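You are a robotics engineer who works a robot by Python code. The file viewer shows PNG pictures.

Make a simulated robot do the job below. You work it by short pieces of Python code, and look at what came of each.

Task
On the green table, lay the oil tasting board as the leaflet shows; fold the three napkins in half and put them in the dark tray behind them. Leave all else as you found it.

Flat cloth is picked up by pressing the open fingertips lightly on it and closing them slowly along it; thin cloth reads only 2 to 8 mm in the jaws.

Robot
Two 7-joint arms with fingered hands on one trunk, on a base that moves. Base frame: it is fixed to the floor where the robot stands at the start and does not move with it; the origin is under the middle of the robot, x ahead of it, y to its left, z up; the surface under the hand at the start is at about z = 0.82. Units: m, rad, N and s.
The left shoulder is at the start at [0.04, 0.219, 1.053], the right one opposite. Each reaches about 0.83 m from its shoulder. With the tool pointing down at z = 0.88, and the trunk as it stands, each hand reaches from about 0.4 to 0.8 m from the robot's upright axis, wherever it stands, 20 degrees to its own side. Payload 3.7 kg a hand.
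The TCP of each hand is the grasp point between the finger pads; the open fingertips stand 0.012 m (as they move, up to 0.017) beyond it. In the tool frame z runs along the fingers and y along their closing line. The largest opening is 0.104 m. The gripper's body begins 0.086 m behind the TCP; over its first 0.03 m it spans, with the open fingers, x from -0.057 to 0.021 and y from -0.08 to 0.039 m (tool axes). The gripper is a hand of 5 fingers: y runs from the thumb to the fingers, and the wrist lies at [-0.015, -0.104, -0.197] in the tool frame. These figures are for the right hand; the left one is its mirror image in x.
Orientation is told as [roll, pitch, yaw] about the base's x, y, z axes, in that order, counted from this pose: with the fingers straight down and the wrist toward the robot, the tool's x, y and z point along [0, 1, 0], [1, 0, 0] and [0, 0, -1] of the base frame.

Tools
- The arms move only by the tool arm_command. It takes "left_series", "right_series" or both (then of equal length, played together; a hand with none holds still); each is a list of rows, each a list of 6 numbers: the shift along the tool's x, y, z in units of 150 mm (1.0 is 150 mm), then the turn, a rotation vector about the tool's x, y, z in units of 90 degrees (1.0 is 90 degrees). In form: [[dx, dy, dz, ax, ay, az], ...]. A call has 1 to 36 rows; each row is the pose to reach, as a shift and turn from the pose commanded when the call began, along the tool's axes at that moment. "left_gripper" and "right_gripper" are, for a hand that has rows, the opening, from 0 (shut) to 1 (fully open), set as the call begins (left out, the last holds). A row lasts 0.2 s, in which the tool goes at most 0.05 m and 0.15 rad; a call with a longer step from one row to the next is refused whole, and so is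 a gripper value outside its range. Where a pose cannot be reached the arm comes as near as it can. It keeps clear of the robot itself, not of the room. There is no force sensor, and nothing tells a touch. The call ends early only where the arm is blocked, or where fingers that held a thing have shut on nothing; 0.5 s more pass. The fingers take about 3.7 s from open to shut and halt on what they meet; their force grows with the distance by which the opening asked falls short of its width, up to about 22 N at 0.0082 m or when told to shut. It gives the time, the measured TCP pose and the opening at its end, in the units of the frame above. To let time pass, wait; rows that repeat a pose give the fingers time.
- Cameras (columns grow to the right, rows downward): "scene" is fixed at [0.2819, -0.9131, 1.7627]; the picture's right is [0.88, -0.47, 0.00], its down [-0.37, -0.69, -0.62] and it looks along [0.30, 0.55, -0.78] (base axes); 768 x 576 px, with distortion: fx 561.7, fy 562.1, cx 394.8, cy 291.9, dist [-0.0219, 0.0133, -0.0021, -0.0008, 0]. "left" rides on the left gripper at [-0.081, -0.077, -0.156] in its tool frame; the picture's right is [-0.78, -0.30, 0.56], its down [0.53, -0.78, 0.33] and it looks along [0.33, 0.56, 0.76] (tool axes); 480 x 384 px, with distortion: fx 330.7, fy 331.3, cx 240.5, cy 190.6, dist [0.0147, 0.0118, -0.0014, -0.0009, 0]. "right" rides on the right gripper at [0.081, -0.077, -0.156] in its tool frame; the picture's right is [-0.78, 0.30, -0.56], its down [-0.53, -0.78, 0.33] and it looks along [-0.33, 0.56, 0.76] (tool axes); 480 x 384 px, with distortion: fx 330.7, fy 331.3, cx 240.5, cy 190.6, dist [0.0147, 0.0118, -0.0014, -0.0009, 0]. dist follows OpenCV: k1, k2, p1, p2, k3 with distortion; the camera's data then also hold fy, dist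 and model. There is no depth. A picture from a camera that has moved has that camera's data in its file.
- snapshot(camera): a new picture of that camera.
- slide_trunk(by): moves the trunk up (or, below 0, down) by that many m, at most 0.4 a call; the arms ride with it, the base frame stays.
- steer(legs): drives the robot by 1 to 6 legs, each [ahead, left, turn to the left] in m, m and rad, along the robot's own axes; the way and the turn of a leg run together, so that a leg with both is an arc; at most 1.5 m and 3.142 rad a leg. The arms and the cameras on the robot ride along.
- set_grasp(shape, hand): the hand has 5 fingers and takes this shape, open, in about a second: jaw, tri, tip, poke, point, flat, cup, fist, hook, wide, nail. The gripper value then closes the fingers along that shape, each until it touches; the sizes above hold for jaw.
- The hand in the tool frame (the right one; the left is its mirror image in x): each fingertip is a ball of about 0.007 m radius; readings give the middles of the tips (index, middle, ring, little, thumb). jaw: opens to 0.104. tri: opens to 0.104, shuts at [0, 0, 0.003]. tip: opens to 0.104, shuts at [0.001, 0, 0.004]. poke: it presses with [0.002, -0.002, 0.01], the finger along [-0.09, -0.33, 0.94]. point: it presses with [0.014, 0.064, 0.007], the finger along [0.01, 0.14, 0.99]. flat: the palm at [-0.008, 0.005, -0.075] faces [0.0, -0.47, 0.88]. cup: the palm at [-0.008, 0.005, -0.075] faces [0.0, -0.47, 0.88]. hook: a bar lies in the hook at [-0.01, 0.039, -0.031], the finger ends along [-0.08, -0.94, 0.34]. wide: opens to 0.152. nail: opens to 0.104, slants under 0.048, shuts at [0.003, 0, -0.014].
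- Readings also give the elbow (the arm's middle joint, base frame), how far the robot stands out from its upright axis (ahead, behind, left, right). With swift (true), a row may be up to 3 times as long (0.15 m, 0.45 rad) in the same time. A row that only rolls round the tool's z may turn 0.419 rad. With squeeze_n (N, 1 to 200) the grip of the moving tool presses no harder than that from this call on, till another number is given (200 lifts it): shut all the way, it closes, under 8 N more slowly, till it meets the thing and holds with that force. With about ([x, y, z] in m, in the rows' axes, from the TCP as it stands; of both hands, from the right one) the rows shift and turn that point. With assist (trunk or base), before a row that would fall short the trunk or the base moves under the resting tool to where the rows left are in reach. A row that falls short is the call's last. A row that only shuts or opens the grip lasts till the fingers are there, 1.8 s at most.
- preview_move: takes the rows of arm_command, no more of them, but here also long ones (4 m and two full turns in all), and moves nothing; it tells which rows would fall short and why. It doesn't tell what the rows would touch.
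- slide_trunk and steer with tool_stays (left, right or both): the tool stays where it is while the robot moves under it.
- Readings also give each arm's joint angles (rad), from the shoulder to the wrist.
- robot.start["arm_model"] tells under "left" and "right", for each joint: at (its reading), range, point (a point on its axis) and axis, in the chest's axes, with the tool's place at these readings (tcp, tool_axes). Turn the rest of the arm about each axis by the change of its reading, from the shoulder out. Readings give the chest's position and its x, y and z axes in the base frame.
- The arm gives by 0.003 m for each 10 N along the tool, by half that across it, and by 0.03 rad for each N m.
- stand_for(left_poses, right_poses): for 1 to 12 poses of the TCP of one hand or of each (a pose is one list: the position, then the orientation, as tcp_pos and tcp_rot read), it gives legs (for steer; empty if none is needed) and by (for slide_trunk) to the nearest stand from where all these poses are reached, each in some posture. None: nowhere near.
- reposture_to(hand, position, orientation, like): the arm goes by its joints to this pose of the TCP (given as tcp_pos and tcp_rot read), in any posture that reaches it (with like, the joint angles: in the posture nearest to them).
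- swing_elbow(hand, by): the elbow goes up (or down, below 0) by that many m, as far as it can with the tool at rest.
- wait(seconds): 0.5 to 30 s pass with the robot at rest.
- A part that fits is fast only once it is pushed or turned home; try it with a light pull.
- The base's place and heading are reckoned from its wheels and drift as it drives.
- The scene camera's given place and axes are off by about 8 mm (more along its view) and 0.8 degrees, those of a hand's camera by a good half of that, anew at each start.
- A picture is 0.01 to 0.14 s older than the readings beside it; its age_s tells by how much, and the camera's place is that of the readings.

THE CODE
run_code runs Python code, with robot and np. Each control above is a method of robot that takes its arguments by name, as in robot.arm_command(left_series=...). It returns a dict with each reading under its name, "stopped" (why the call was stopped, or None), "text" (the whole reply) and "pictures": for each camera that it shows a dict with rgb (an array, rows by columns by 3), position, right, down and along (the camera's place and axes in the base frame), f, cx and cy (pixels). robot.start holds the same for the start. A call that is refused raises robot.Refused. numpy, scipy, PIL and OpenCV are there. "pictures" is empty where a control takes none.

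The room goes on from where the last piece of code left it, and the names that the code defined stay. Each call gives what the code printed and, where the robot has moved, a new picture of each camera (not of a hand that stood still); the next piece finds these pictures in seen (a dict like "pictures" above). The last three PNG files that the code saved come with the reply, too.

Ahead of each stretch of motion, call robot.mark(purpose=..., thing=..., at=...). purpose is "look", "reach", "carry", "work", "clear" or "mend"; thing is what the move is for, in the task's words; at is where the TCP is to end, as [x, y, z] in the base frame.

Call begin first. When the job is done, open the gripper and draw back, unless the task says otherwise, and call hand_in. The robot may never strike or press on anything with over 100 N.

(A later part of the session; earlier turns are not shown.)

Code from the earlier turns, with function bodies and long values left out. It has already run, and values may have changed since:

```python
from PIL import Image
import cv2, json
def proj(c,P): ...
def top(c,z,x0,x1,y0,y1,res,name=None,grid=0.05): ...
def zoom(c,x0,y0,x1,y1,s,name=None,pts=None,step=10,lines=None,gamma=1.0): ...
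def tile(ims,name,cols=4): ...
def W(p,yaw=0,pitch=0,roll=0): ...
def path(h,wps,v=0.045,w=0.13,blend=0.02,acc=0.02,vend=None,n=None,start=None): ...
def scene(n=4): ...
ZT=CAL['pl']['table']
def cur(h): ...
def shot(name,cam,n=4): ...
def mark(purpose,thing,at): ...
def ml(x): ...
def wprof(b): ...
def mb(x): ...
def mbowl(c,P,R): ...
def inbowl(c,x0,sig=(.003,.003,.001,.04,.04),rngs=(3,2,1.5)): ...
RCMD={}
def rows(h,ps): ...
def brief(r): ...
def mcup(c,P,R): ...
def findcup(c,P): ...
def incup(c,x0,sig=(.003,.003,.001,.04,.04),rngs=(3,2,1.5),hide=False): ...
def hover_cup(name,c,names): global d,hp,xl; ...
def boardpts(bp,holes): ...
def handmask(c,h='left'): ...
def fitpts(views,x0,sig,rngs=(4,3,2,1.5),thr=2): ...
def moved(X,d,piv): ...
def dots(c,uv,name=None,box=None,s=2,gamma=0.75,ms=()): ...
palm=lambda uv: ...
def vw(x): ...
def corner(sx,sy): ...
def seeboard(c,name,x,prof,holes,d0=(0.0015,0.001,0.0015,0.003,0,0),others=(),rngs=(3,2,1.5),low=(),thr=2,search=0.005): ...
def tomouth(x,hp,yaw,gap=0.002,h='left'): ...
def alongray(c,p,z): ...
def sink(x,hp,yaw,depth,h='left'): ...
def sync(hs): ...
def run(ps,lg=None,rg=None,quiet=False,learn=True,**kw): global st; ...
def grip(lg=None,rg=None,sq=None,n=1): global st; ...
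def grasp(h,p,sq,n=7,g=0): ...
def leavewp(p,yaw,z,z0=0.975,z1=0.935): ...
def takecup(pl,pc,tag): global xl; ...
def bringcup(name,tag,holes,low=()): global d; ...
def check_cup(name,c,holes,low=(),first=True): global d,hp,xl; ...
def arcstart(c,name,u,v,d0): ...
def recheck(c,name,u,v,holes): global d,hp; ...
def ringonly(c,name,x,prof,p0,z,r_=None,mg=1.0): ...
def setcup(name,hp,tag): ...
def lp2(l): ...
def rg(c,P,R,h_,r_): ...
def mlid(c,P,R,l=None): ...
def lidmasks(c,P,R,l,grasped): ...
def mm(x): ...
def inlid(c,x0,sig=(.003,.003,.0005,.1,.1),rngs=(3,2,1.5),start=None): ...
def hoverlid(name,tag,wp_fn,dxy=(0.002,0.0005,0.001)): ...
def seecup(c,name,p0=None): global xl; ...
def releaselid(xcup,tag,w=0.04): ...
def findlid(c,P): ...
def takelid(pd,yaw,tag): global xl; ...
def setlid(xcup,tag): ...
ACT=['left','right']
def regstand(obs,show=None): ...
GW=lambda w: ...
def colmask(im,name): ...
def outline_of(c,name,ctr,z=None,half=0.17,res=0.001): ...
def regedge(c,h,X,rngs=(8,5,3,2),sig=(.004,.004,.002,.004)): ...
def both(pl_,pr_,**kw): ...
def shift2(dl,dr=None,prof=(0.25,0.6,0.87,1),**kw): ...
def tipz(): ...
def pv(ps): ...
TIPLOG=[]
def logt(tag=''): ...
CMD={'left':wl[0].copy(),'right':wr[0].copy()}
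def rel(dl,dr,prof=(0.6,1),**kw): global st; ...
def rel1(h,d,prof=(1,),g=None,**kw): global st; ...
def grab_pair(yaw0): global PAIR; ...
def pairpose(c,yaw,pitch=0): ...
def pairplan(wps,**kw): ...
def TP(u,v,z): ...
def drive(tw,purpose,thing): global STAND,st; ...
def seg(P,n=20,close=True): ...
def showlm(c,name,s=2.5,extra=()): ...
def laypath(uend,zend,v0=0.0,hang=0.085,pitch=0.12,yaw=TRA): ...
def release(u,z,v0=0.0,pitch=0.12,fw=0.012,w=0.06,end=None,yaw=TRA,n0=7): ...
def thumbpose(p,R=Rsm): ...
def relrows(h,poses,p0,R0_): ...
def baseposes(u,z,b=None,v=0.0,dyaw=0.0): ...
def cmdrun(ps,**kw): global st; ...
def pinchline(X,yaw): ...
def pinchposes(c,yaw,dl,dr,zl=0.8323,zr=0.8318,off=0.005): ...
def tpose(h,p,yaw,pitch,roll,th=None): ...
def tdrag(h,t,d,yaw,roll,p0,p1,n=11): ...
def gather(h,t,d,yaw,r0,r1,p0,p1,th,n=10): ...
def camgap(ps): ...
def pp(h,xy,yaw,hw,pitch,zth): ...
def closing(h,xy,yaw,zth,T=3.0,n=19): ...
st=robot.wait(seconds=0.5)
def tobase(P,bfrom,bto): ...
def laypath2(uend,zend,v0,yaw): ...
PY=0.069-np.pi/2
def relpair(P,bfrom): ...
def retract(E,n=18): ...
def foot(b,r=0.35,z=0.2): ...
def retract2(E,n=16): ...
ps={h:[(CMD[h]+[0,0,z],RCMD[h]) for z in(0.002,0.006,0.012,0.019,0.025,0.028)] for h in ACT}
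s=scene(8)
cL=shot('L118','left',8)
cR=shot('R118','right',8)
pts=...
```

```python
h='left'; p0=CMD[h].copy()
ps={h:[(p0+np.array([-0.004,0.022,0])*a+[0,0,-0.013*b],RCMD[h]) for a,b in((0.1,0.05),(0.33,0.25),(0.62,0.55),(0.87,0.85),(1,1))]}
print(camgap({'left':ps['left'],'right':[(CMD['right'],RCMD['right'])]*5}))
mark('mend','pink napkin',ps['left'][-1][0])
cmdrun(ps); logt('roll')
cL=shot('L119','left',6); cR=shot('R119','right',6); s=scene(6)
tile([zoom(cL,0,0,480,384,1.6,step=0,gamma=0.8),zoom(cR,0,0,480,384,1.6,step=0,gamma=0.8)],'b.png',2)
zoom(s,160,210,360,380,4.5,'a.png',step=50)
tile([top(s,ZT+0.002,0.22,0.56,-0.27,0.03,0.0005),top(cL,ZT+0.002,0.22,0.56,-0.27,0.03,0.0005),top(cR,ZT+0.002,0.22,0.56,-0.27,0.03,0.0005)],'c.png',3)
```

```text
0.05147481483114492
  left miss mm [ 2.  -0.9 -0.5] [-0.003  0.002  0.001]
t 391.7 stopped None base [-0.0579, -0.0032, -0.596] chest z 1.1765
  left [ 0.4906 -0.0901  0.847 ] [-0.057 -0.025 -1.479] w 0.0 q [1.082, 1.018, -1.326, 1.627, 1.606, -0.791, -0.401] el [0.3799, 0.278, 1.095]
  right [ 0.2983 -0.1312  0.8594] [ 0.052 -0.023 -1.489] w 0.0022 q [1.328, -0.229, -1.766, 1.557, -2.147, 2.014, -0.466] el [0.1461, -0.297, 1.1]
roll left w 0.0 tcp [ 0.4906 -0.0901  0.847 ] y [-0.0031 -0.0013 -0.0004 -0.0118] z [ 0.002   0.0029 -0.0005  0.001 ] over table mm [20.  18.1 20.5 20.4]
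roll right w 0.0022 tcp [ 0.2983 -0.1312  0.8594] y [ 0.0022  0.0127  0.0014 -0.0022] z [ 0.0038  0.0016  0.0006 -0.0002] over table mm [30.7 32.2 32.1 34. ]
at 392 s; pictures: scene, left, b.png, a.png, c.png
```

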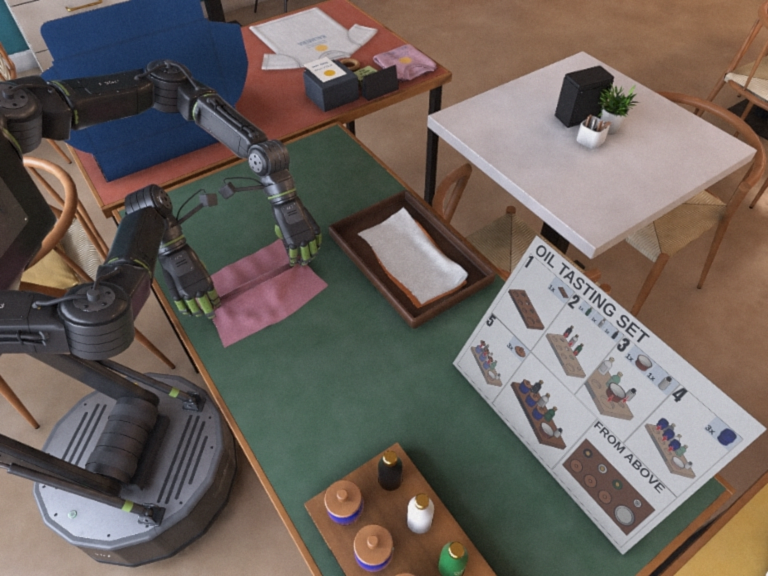

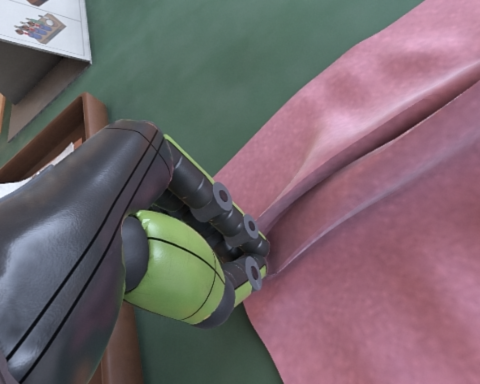

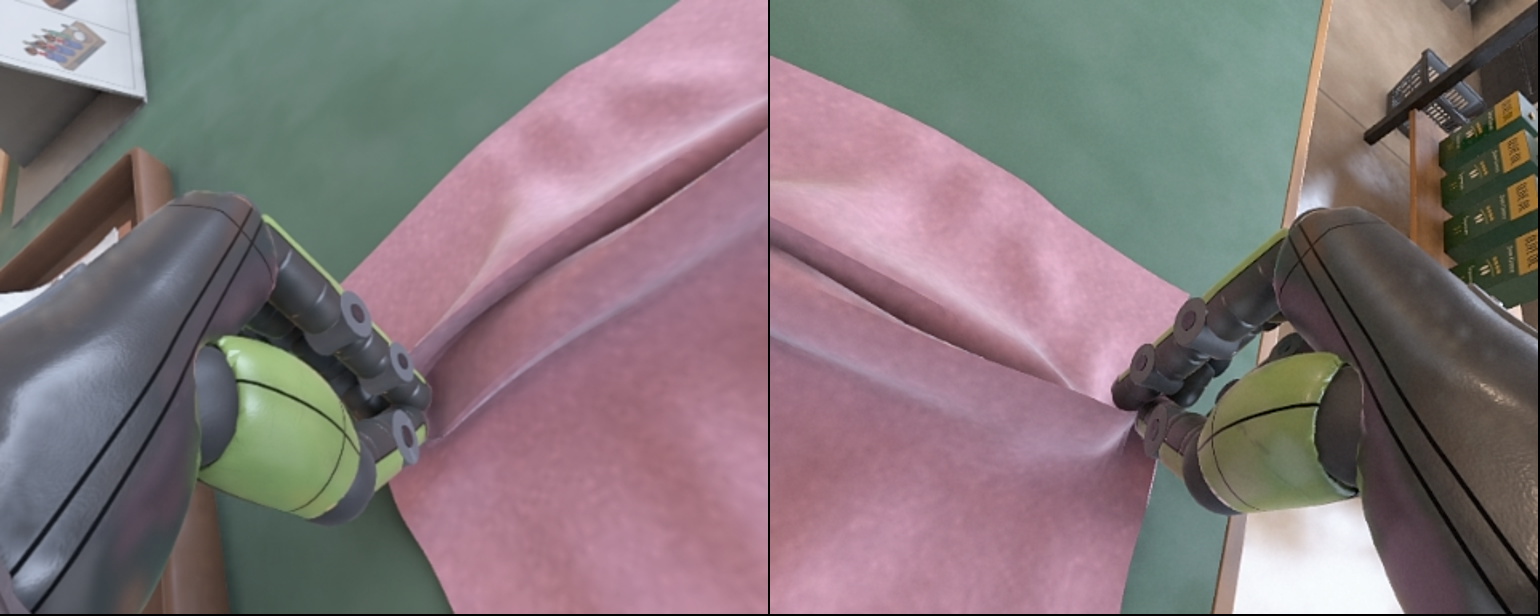

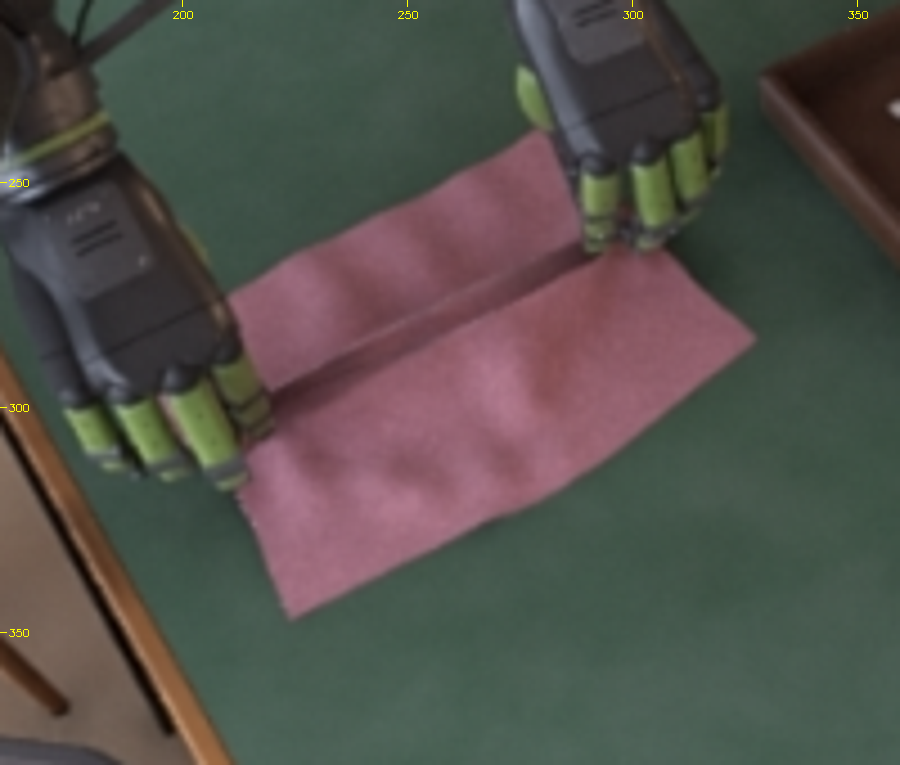

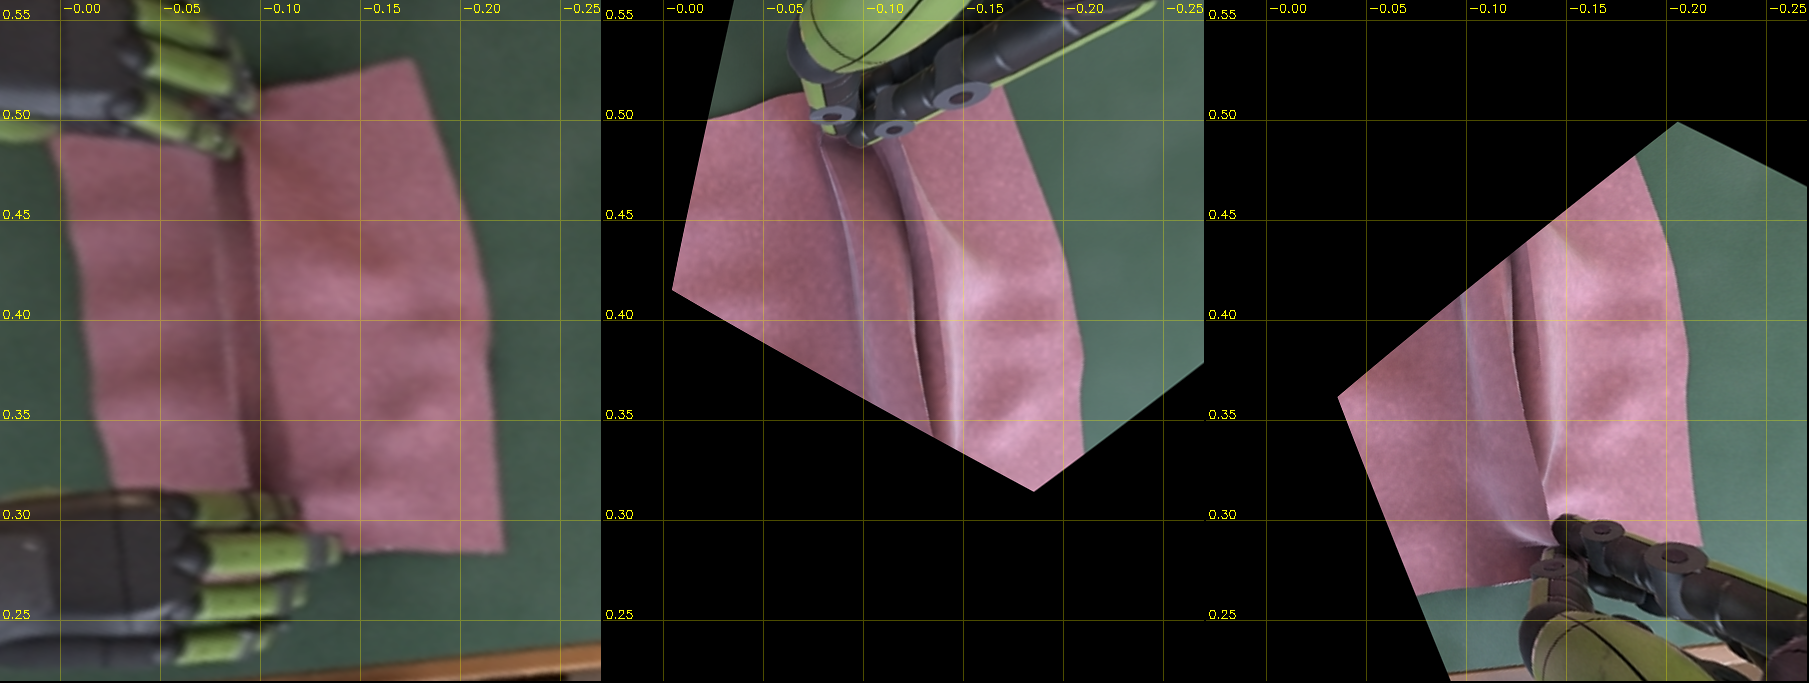

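```python
h='left'; p0=CMD[h].copy()
ps={h:[(p0+[0,-dy,dz],RCMD[h]) for dy,dz in((0.002,0),(0.006,0.0),(0.011,0.001),(0.016,0.003),(0.020,0.008),(0.024,0.015),(0.027,0.021),(0.028,0.024))]}
print(camgap({'left':ps['left'],'right':[(CMD['right'],RCMD['right'])]*8}))
mark('mend','pink napkin',ps['left'][-1][0])
cmdrun(ps,left_gripper=GW(0.03)); logt('let go')
def look(n):
    global cL,cR,s
    cL=shot('L%d'%n,'left',6); cR=shot('R%d'%n,'right',6); s=scene(6)
    tile([zoom(cL,0,0,480,384,1.6,step=0,gamma=0.8),zoom(cR,0,0,480,384,1.6,step=0,gamma=0.8)],'b.png',2)
    zoom(s,160,210,360,380,4.5,'a.png',step=50)
    tile([top(c,ZT+0.002,0.22,0.56,-0.27,0.03,0.0005) for c in(s,cL,cR)],'c.png',3)
look(120)
```

```text
0.0474357254159941
  left miss mm [ 2.4 -1.4 -0.5] [-0.002  0.002  0.001]
t 394.0 stopped None base [-0.0579, -0.0032, -0.596] chest z 1.1765
  left [ 0.4909 -0.1186  0.871 ] [-0.057 -0.024 -1.479] w 0.0299 q [1.14, 0.953, -1.314, 1.611, 1.573, -0.85, -0.326] el [0.389, 0.257, 1.098]
  right [ 0.2983 -0.1311  0.8594] [ 0.052 -0.023 -1.489] w 0.0022 q [1.328, -0.23, -1.766, 1.555, -2.147, 2.014, -0.466] el [0.1471, -0.297, 1.1]
let go left w 0.0299 tcp [ 0.4909 -0.1186  0.871 ] y [ 0.0218  0.0217  0.0219 -0.023 ] z [ 0.0038  0.004  -0.0005  0.0027] over table mm [42.7 41.6 45.2 42.5]
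let go right w 0.0022 tcp [ 0.2983 -0.1311  0.8594] y [ 0.0022  0.0127  0.0014 -0.0022] z [ 0.0038  0.0016  0.0006 -0.0002] over table mm [30.7 32.2 32.1 34. ]
at 394 s; pictures: scene, left, b.png, a.png, c.png
```

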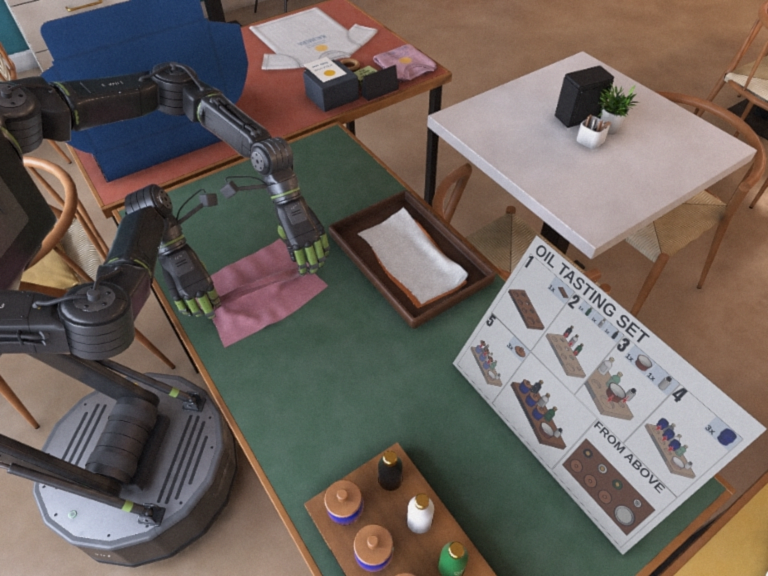

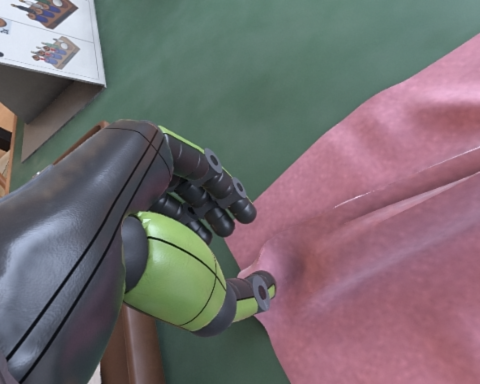

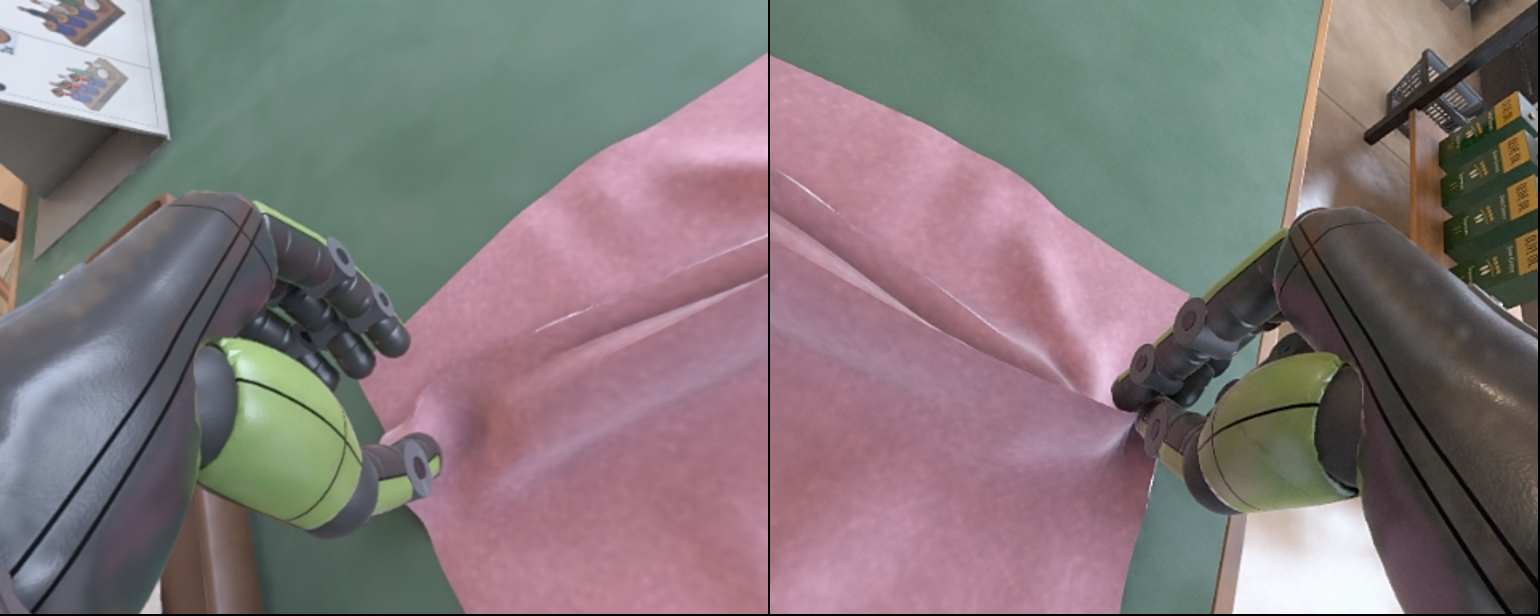

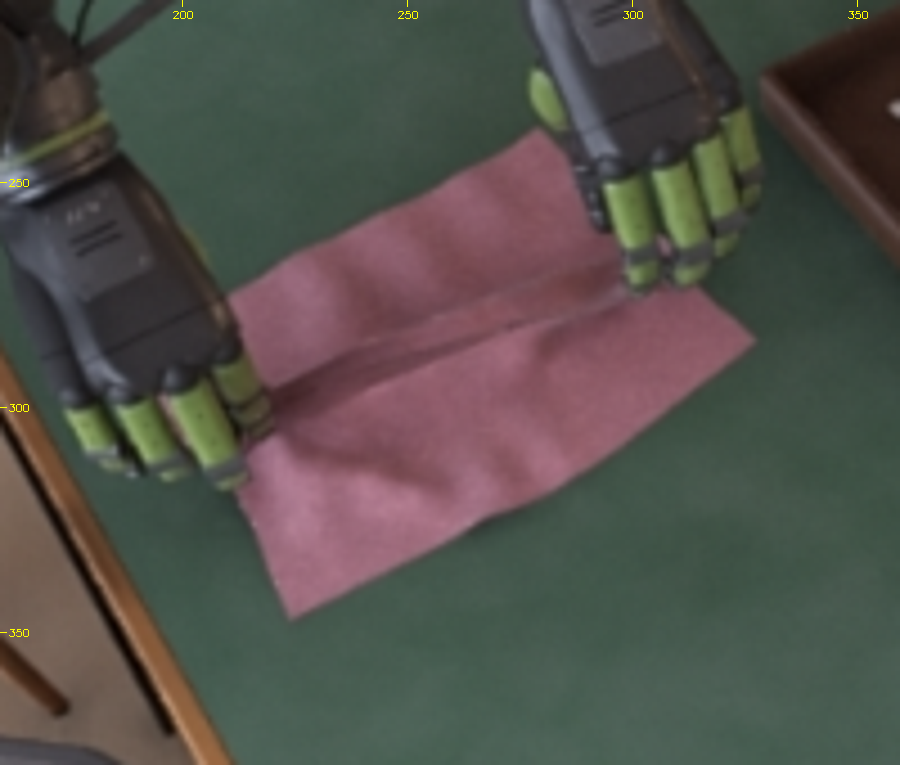

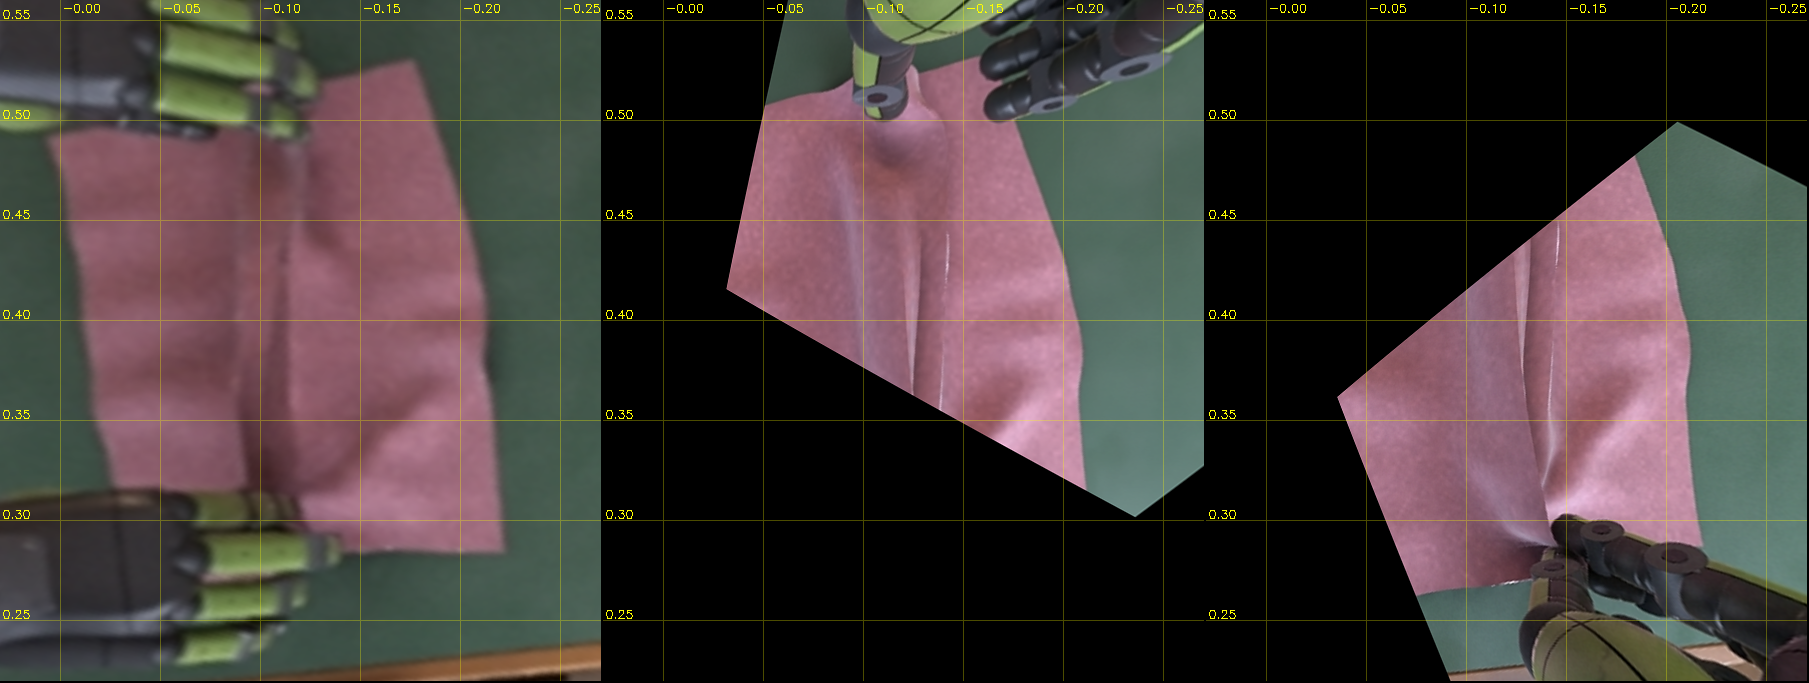

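```python
h='left'; TH=np.array([0,-0.0348,0.0026]); yw=PY+0.021
A=tpose(h,(0.498,-0.162,0.8303),yw,-0.12,-0.04,TH); B=tpose(h,(0.492,-0.204,0.8303),yw,-0.12,-0.04,TH)
p1=path(h,[(A[0]+[0,0.012,0.028],A[1]),(A[0]+[0,0,0.012],A[1]),A],start=(CMD[h],RCMD[h]),v=0.022,acc=0.008,vend=0.003,blend=0.008,n=9)
p2=path(h,[B],start=A,v=0.009,acc=0.004,n=7)
ps={h:p1+p2}; n=len(ps[h])
print('camgap',camgap({'left':ps['left'],'right':[(CMD['right'],RCMD['right'])]*n}),[(p[0]+p[1]@TH).round(3).tolist() for p in p1])
mark('mend','pink napkin',B[0])
cmdrun(ps,left_gripper=GW(0.054)); logt('drag'); look(121)
```

```text
camgap 0.049152656690689536 [[0.486, -0.088, 0.867], [0.489, -0.101, 0.865], [0.492, -0.12, 0.863], [0.496, -0.138, 0.86], [0.498, -0.151, 0.855], [0.498, -0.158, 0.846], [0.498, -0.161, 0.838], [0.498, -0.162, 0.833], [0.498, -0.162, 0.83]]
  left miss mm [3.5 0.5 1. ] [ 0.006  0.    -0.001]
t 397.6 stopped None base [-0.0579, -0.0032, -0.596] chest z 1.1775
  left [ 0.4987 -0.2376  0.8381] [-0.04  -0.114 -1.482] w 0.0529 q [1.129, 0.611, -1.33, 1.276, 1.518, -0.728, -0.367] el [0.3961, 0.1541, 1.0659]
  right [ 0.2981 -0.131   0.8595] [ 0.053 -0.023 -1.489] w 0.0022 q [1.326, -0.23, -1.768, 1.553, -2.149, 2.012, -0.466] el [0.1459, -0.296, 1.1]
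drag left w 0.0529 tcp [ 0.4987 -0.2376  0.8381] y [ 0.0341  0.0339  0.0341 -0.0333] z [ 0.0034  0.0043 -0.0005  0.0028] over table mm [13.4 11.8 16.   6.2]
drag right w 0.0022 tcp [ 0.2981 -0.131   0.8595] y [ 0.0022  0.0127  0.0014 -0.0022] z [ 0.0038  0.0016  0.0006 -0.0002] over table mm [30.8 32.3 32.2 34.1]
at 398 s; pictures: scene, left, b.png, a.png, c.png
```

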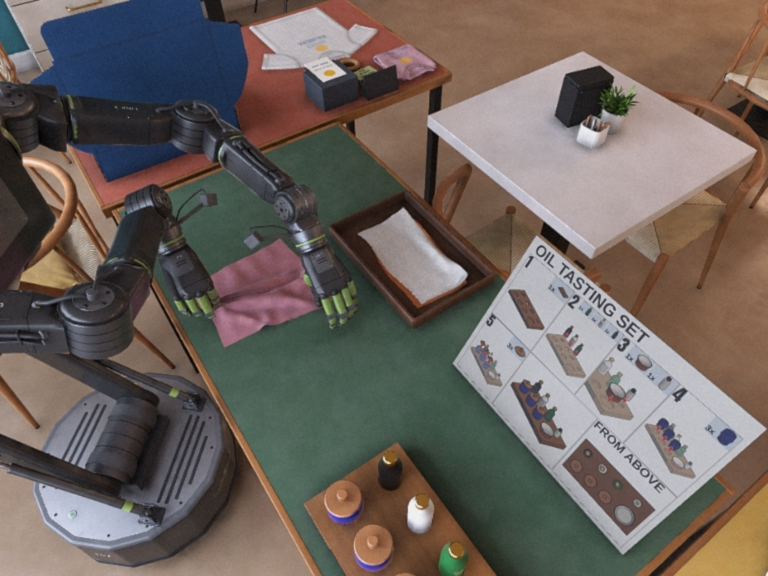

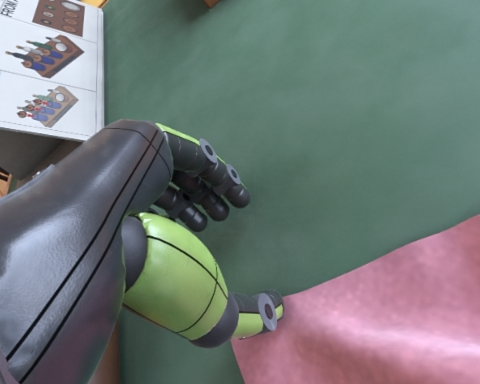

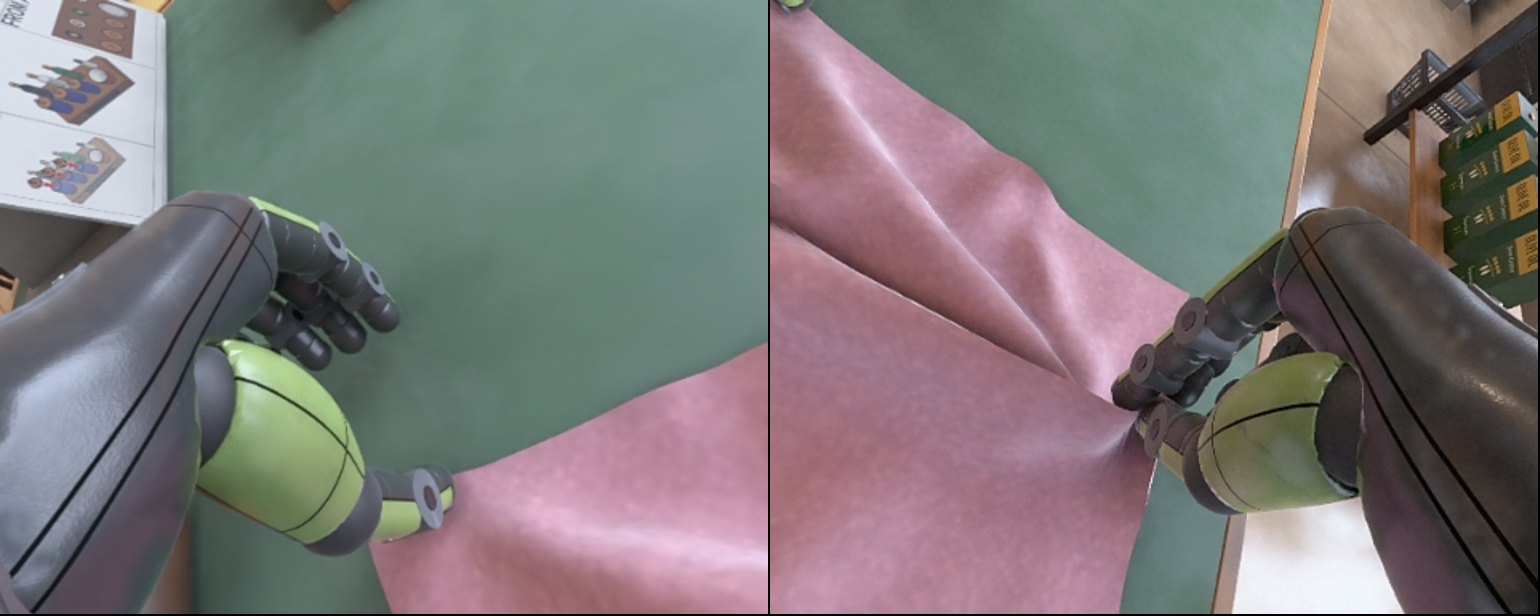

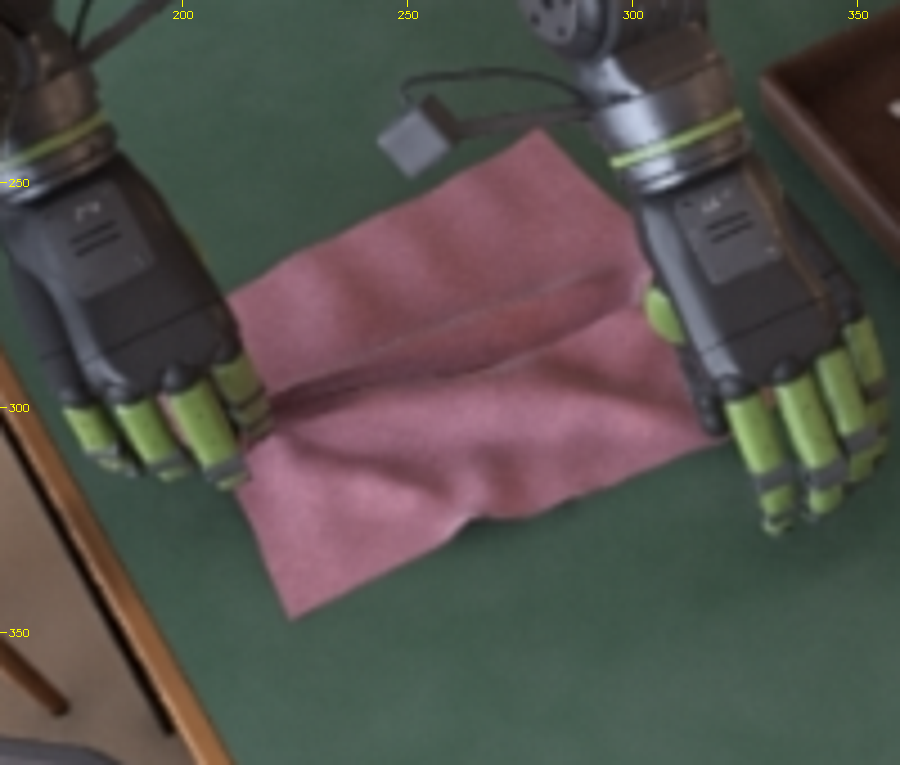

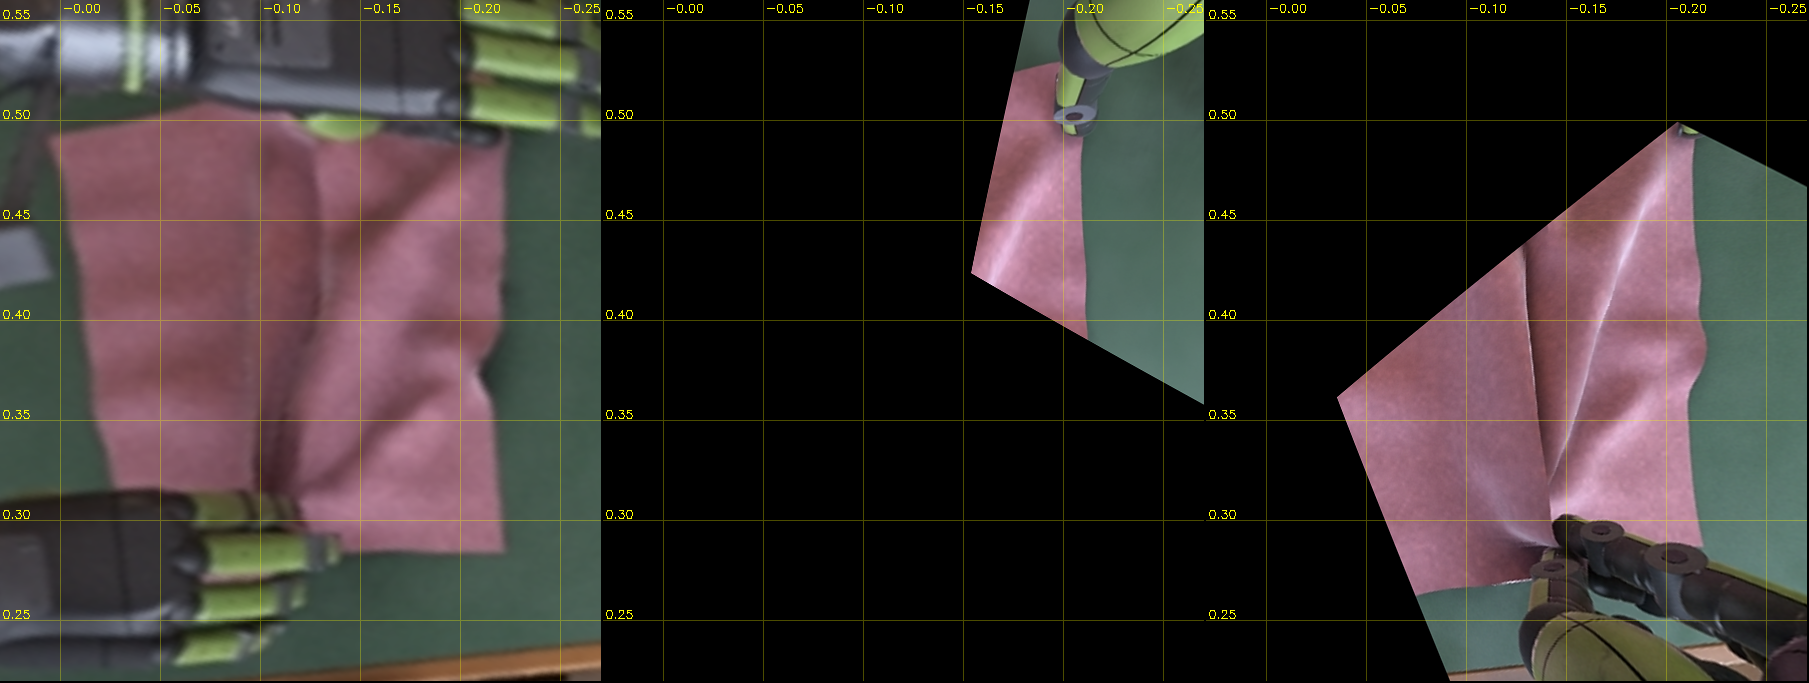

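```python
h='left'; p0=CMD[h].copy(); H=W((0.487,-0.108,0.872),yw,-0.03,-0.085)
ps={h:path(h,[(p0+[0,0.002,0.02],RCMD[h]),(np.array([0.492,-0.19,0.876]),H[1]),H],start=(CMD[h],RCMD[h]),v=0.028,acc=0.008,blend=0.008,n=9)}
print('camgap',camgap({'left':ps['left'],'right':[(CMD['right'],RCMD['right'])]*9}),[(p[0]+p[1]@TH).round(3).tolist() for p in ps[h]])
if camgap({'left':ps['left'],'right':[(CMD['right'],RCMD['right'])]*9})>0.046:
    mark('reach','pink napkin',H[0]); cmdrun(ps); logt('hover'); look(122)
```

```text
camgap 0.053058083733482926 [[0.492, -0.203, 0.835], [0.492, -0.2, 0.847], [0.491, -0.185, 0.858], [0.489, -0.161, 0.869], [0.487, -0.135, 0.871], [0.486, -0.109, 0.87], [0.485, -0.09, 0.869], [0.484, -0.078, 0.869], [0.484, -0.073, 0.868]]
  left miss mm [ 2.2 -0.7 -0.4] [0.002 0.    0.002]
t 399.9 stopped None base [-0.0579, -0.0032, -0.596] chest z 1.1768
  left [ 0.4892 -0.1087  0.8716] [-0.085 -0.028 -1.479] w 0.0533 q [1.129, 0.979, -1.307, 1.613, 1.625, -0.853, -0.361] el [0.386, 0.265, 1.1001]
  right [ 0.2982 -0.1312  0.8594] [ 0.052 -0.023 -1.489] w 0.0022 q [1.326, -0.229, -1.768, 1.555, -2.147, 2.014, -0.466] el [0.146, -0.2971, 1.0999]
hover left w 0.0533 tcp [ 0.4892 -0.1087  0.8716] y [ 0.0341  0.0339  0.0341 -0.0347] z [ 0.0034  0.0043 -0.0005  0.0027] over table mm [44.3 41.9 45.3 42.6]
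hover right w 0.0022 tcp [ 0.2982 -0.1312  0.8594] y [ 0.0022  0.0127  0.0014 -0.0028] z [0.0038 0.0016 0.0006 0.    ] over table mm [30.7 32.2 32.1 33.8]
at 400 s; pictures: scene, left, b.png, a.png, c.png
```

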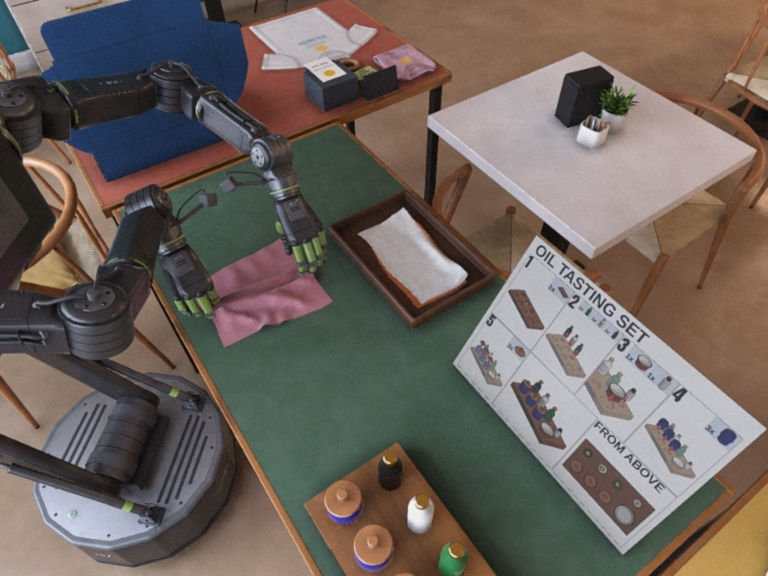

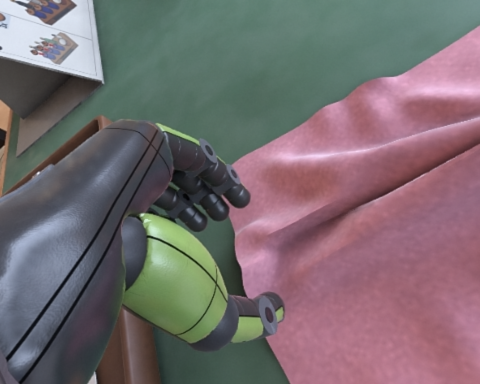

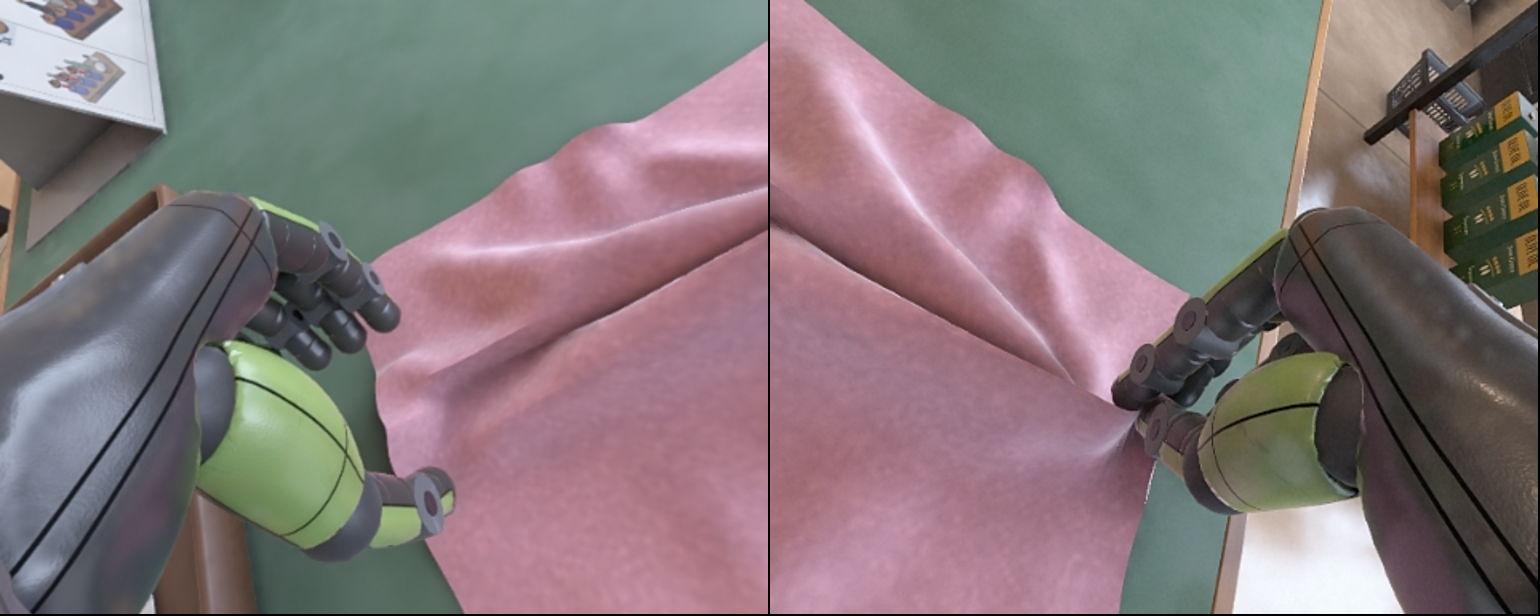

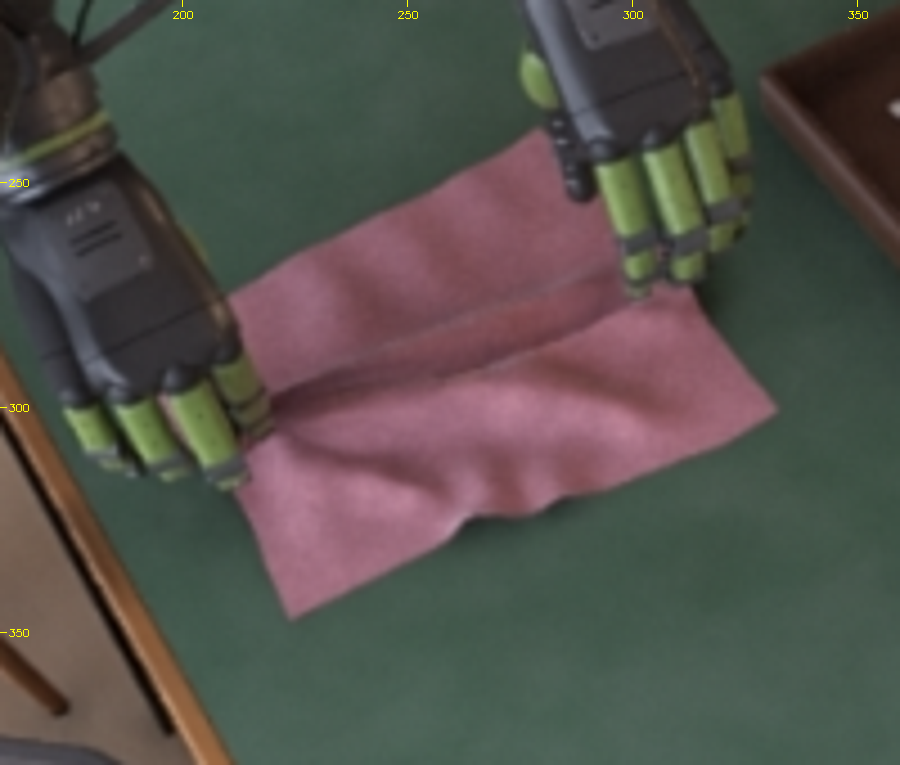

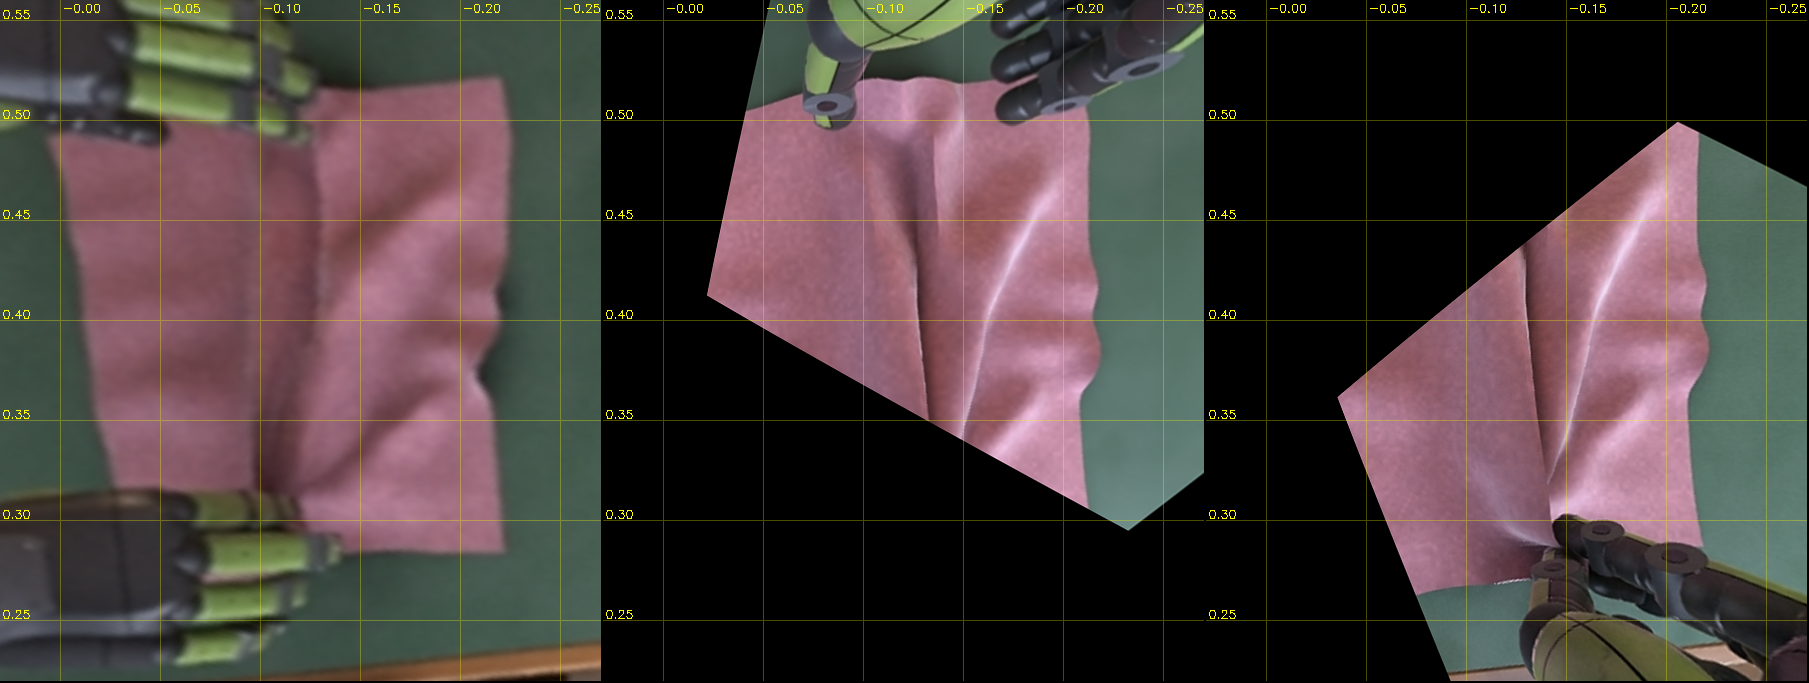

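```python
cL=shot('L122','left',12); s=scene(12); cR=shot('R122','right',8)
def enh(im,lo=None):
    g=cv2.cvtColor(im,cv2.COLOR_RGB2LAB); cl=cv2.createCLAHE(3.0,(3,3)); g[...,0]=cl.apply(g[...,0]); return cv2.cvtColor(g,cv2.COLOR_LAB2RGB)
Image.fromarray(enh(zoom(cL,200,120,440,340,4.2,step=20))).save('a.png')
Image.fromarray(enh(zoom(s,235,235,340,320,9,step=10))).save('b.png')
tile([enh(top(c,ZT+0.002,0.38,0.54,-0.2,-0.02,0.00025,grid=0.02)) for c in(s,cL)],'c.png',2)
print(cL['position'],cR['position'])
```

```text
[ 0.4177 -0.0317  1.0314] [ 0.3659 -0.0451  1.0175]
at 400 s; pictures: a.png, b.png, c.png
```

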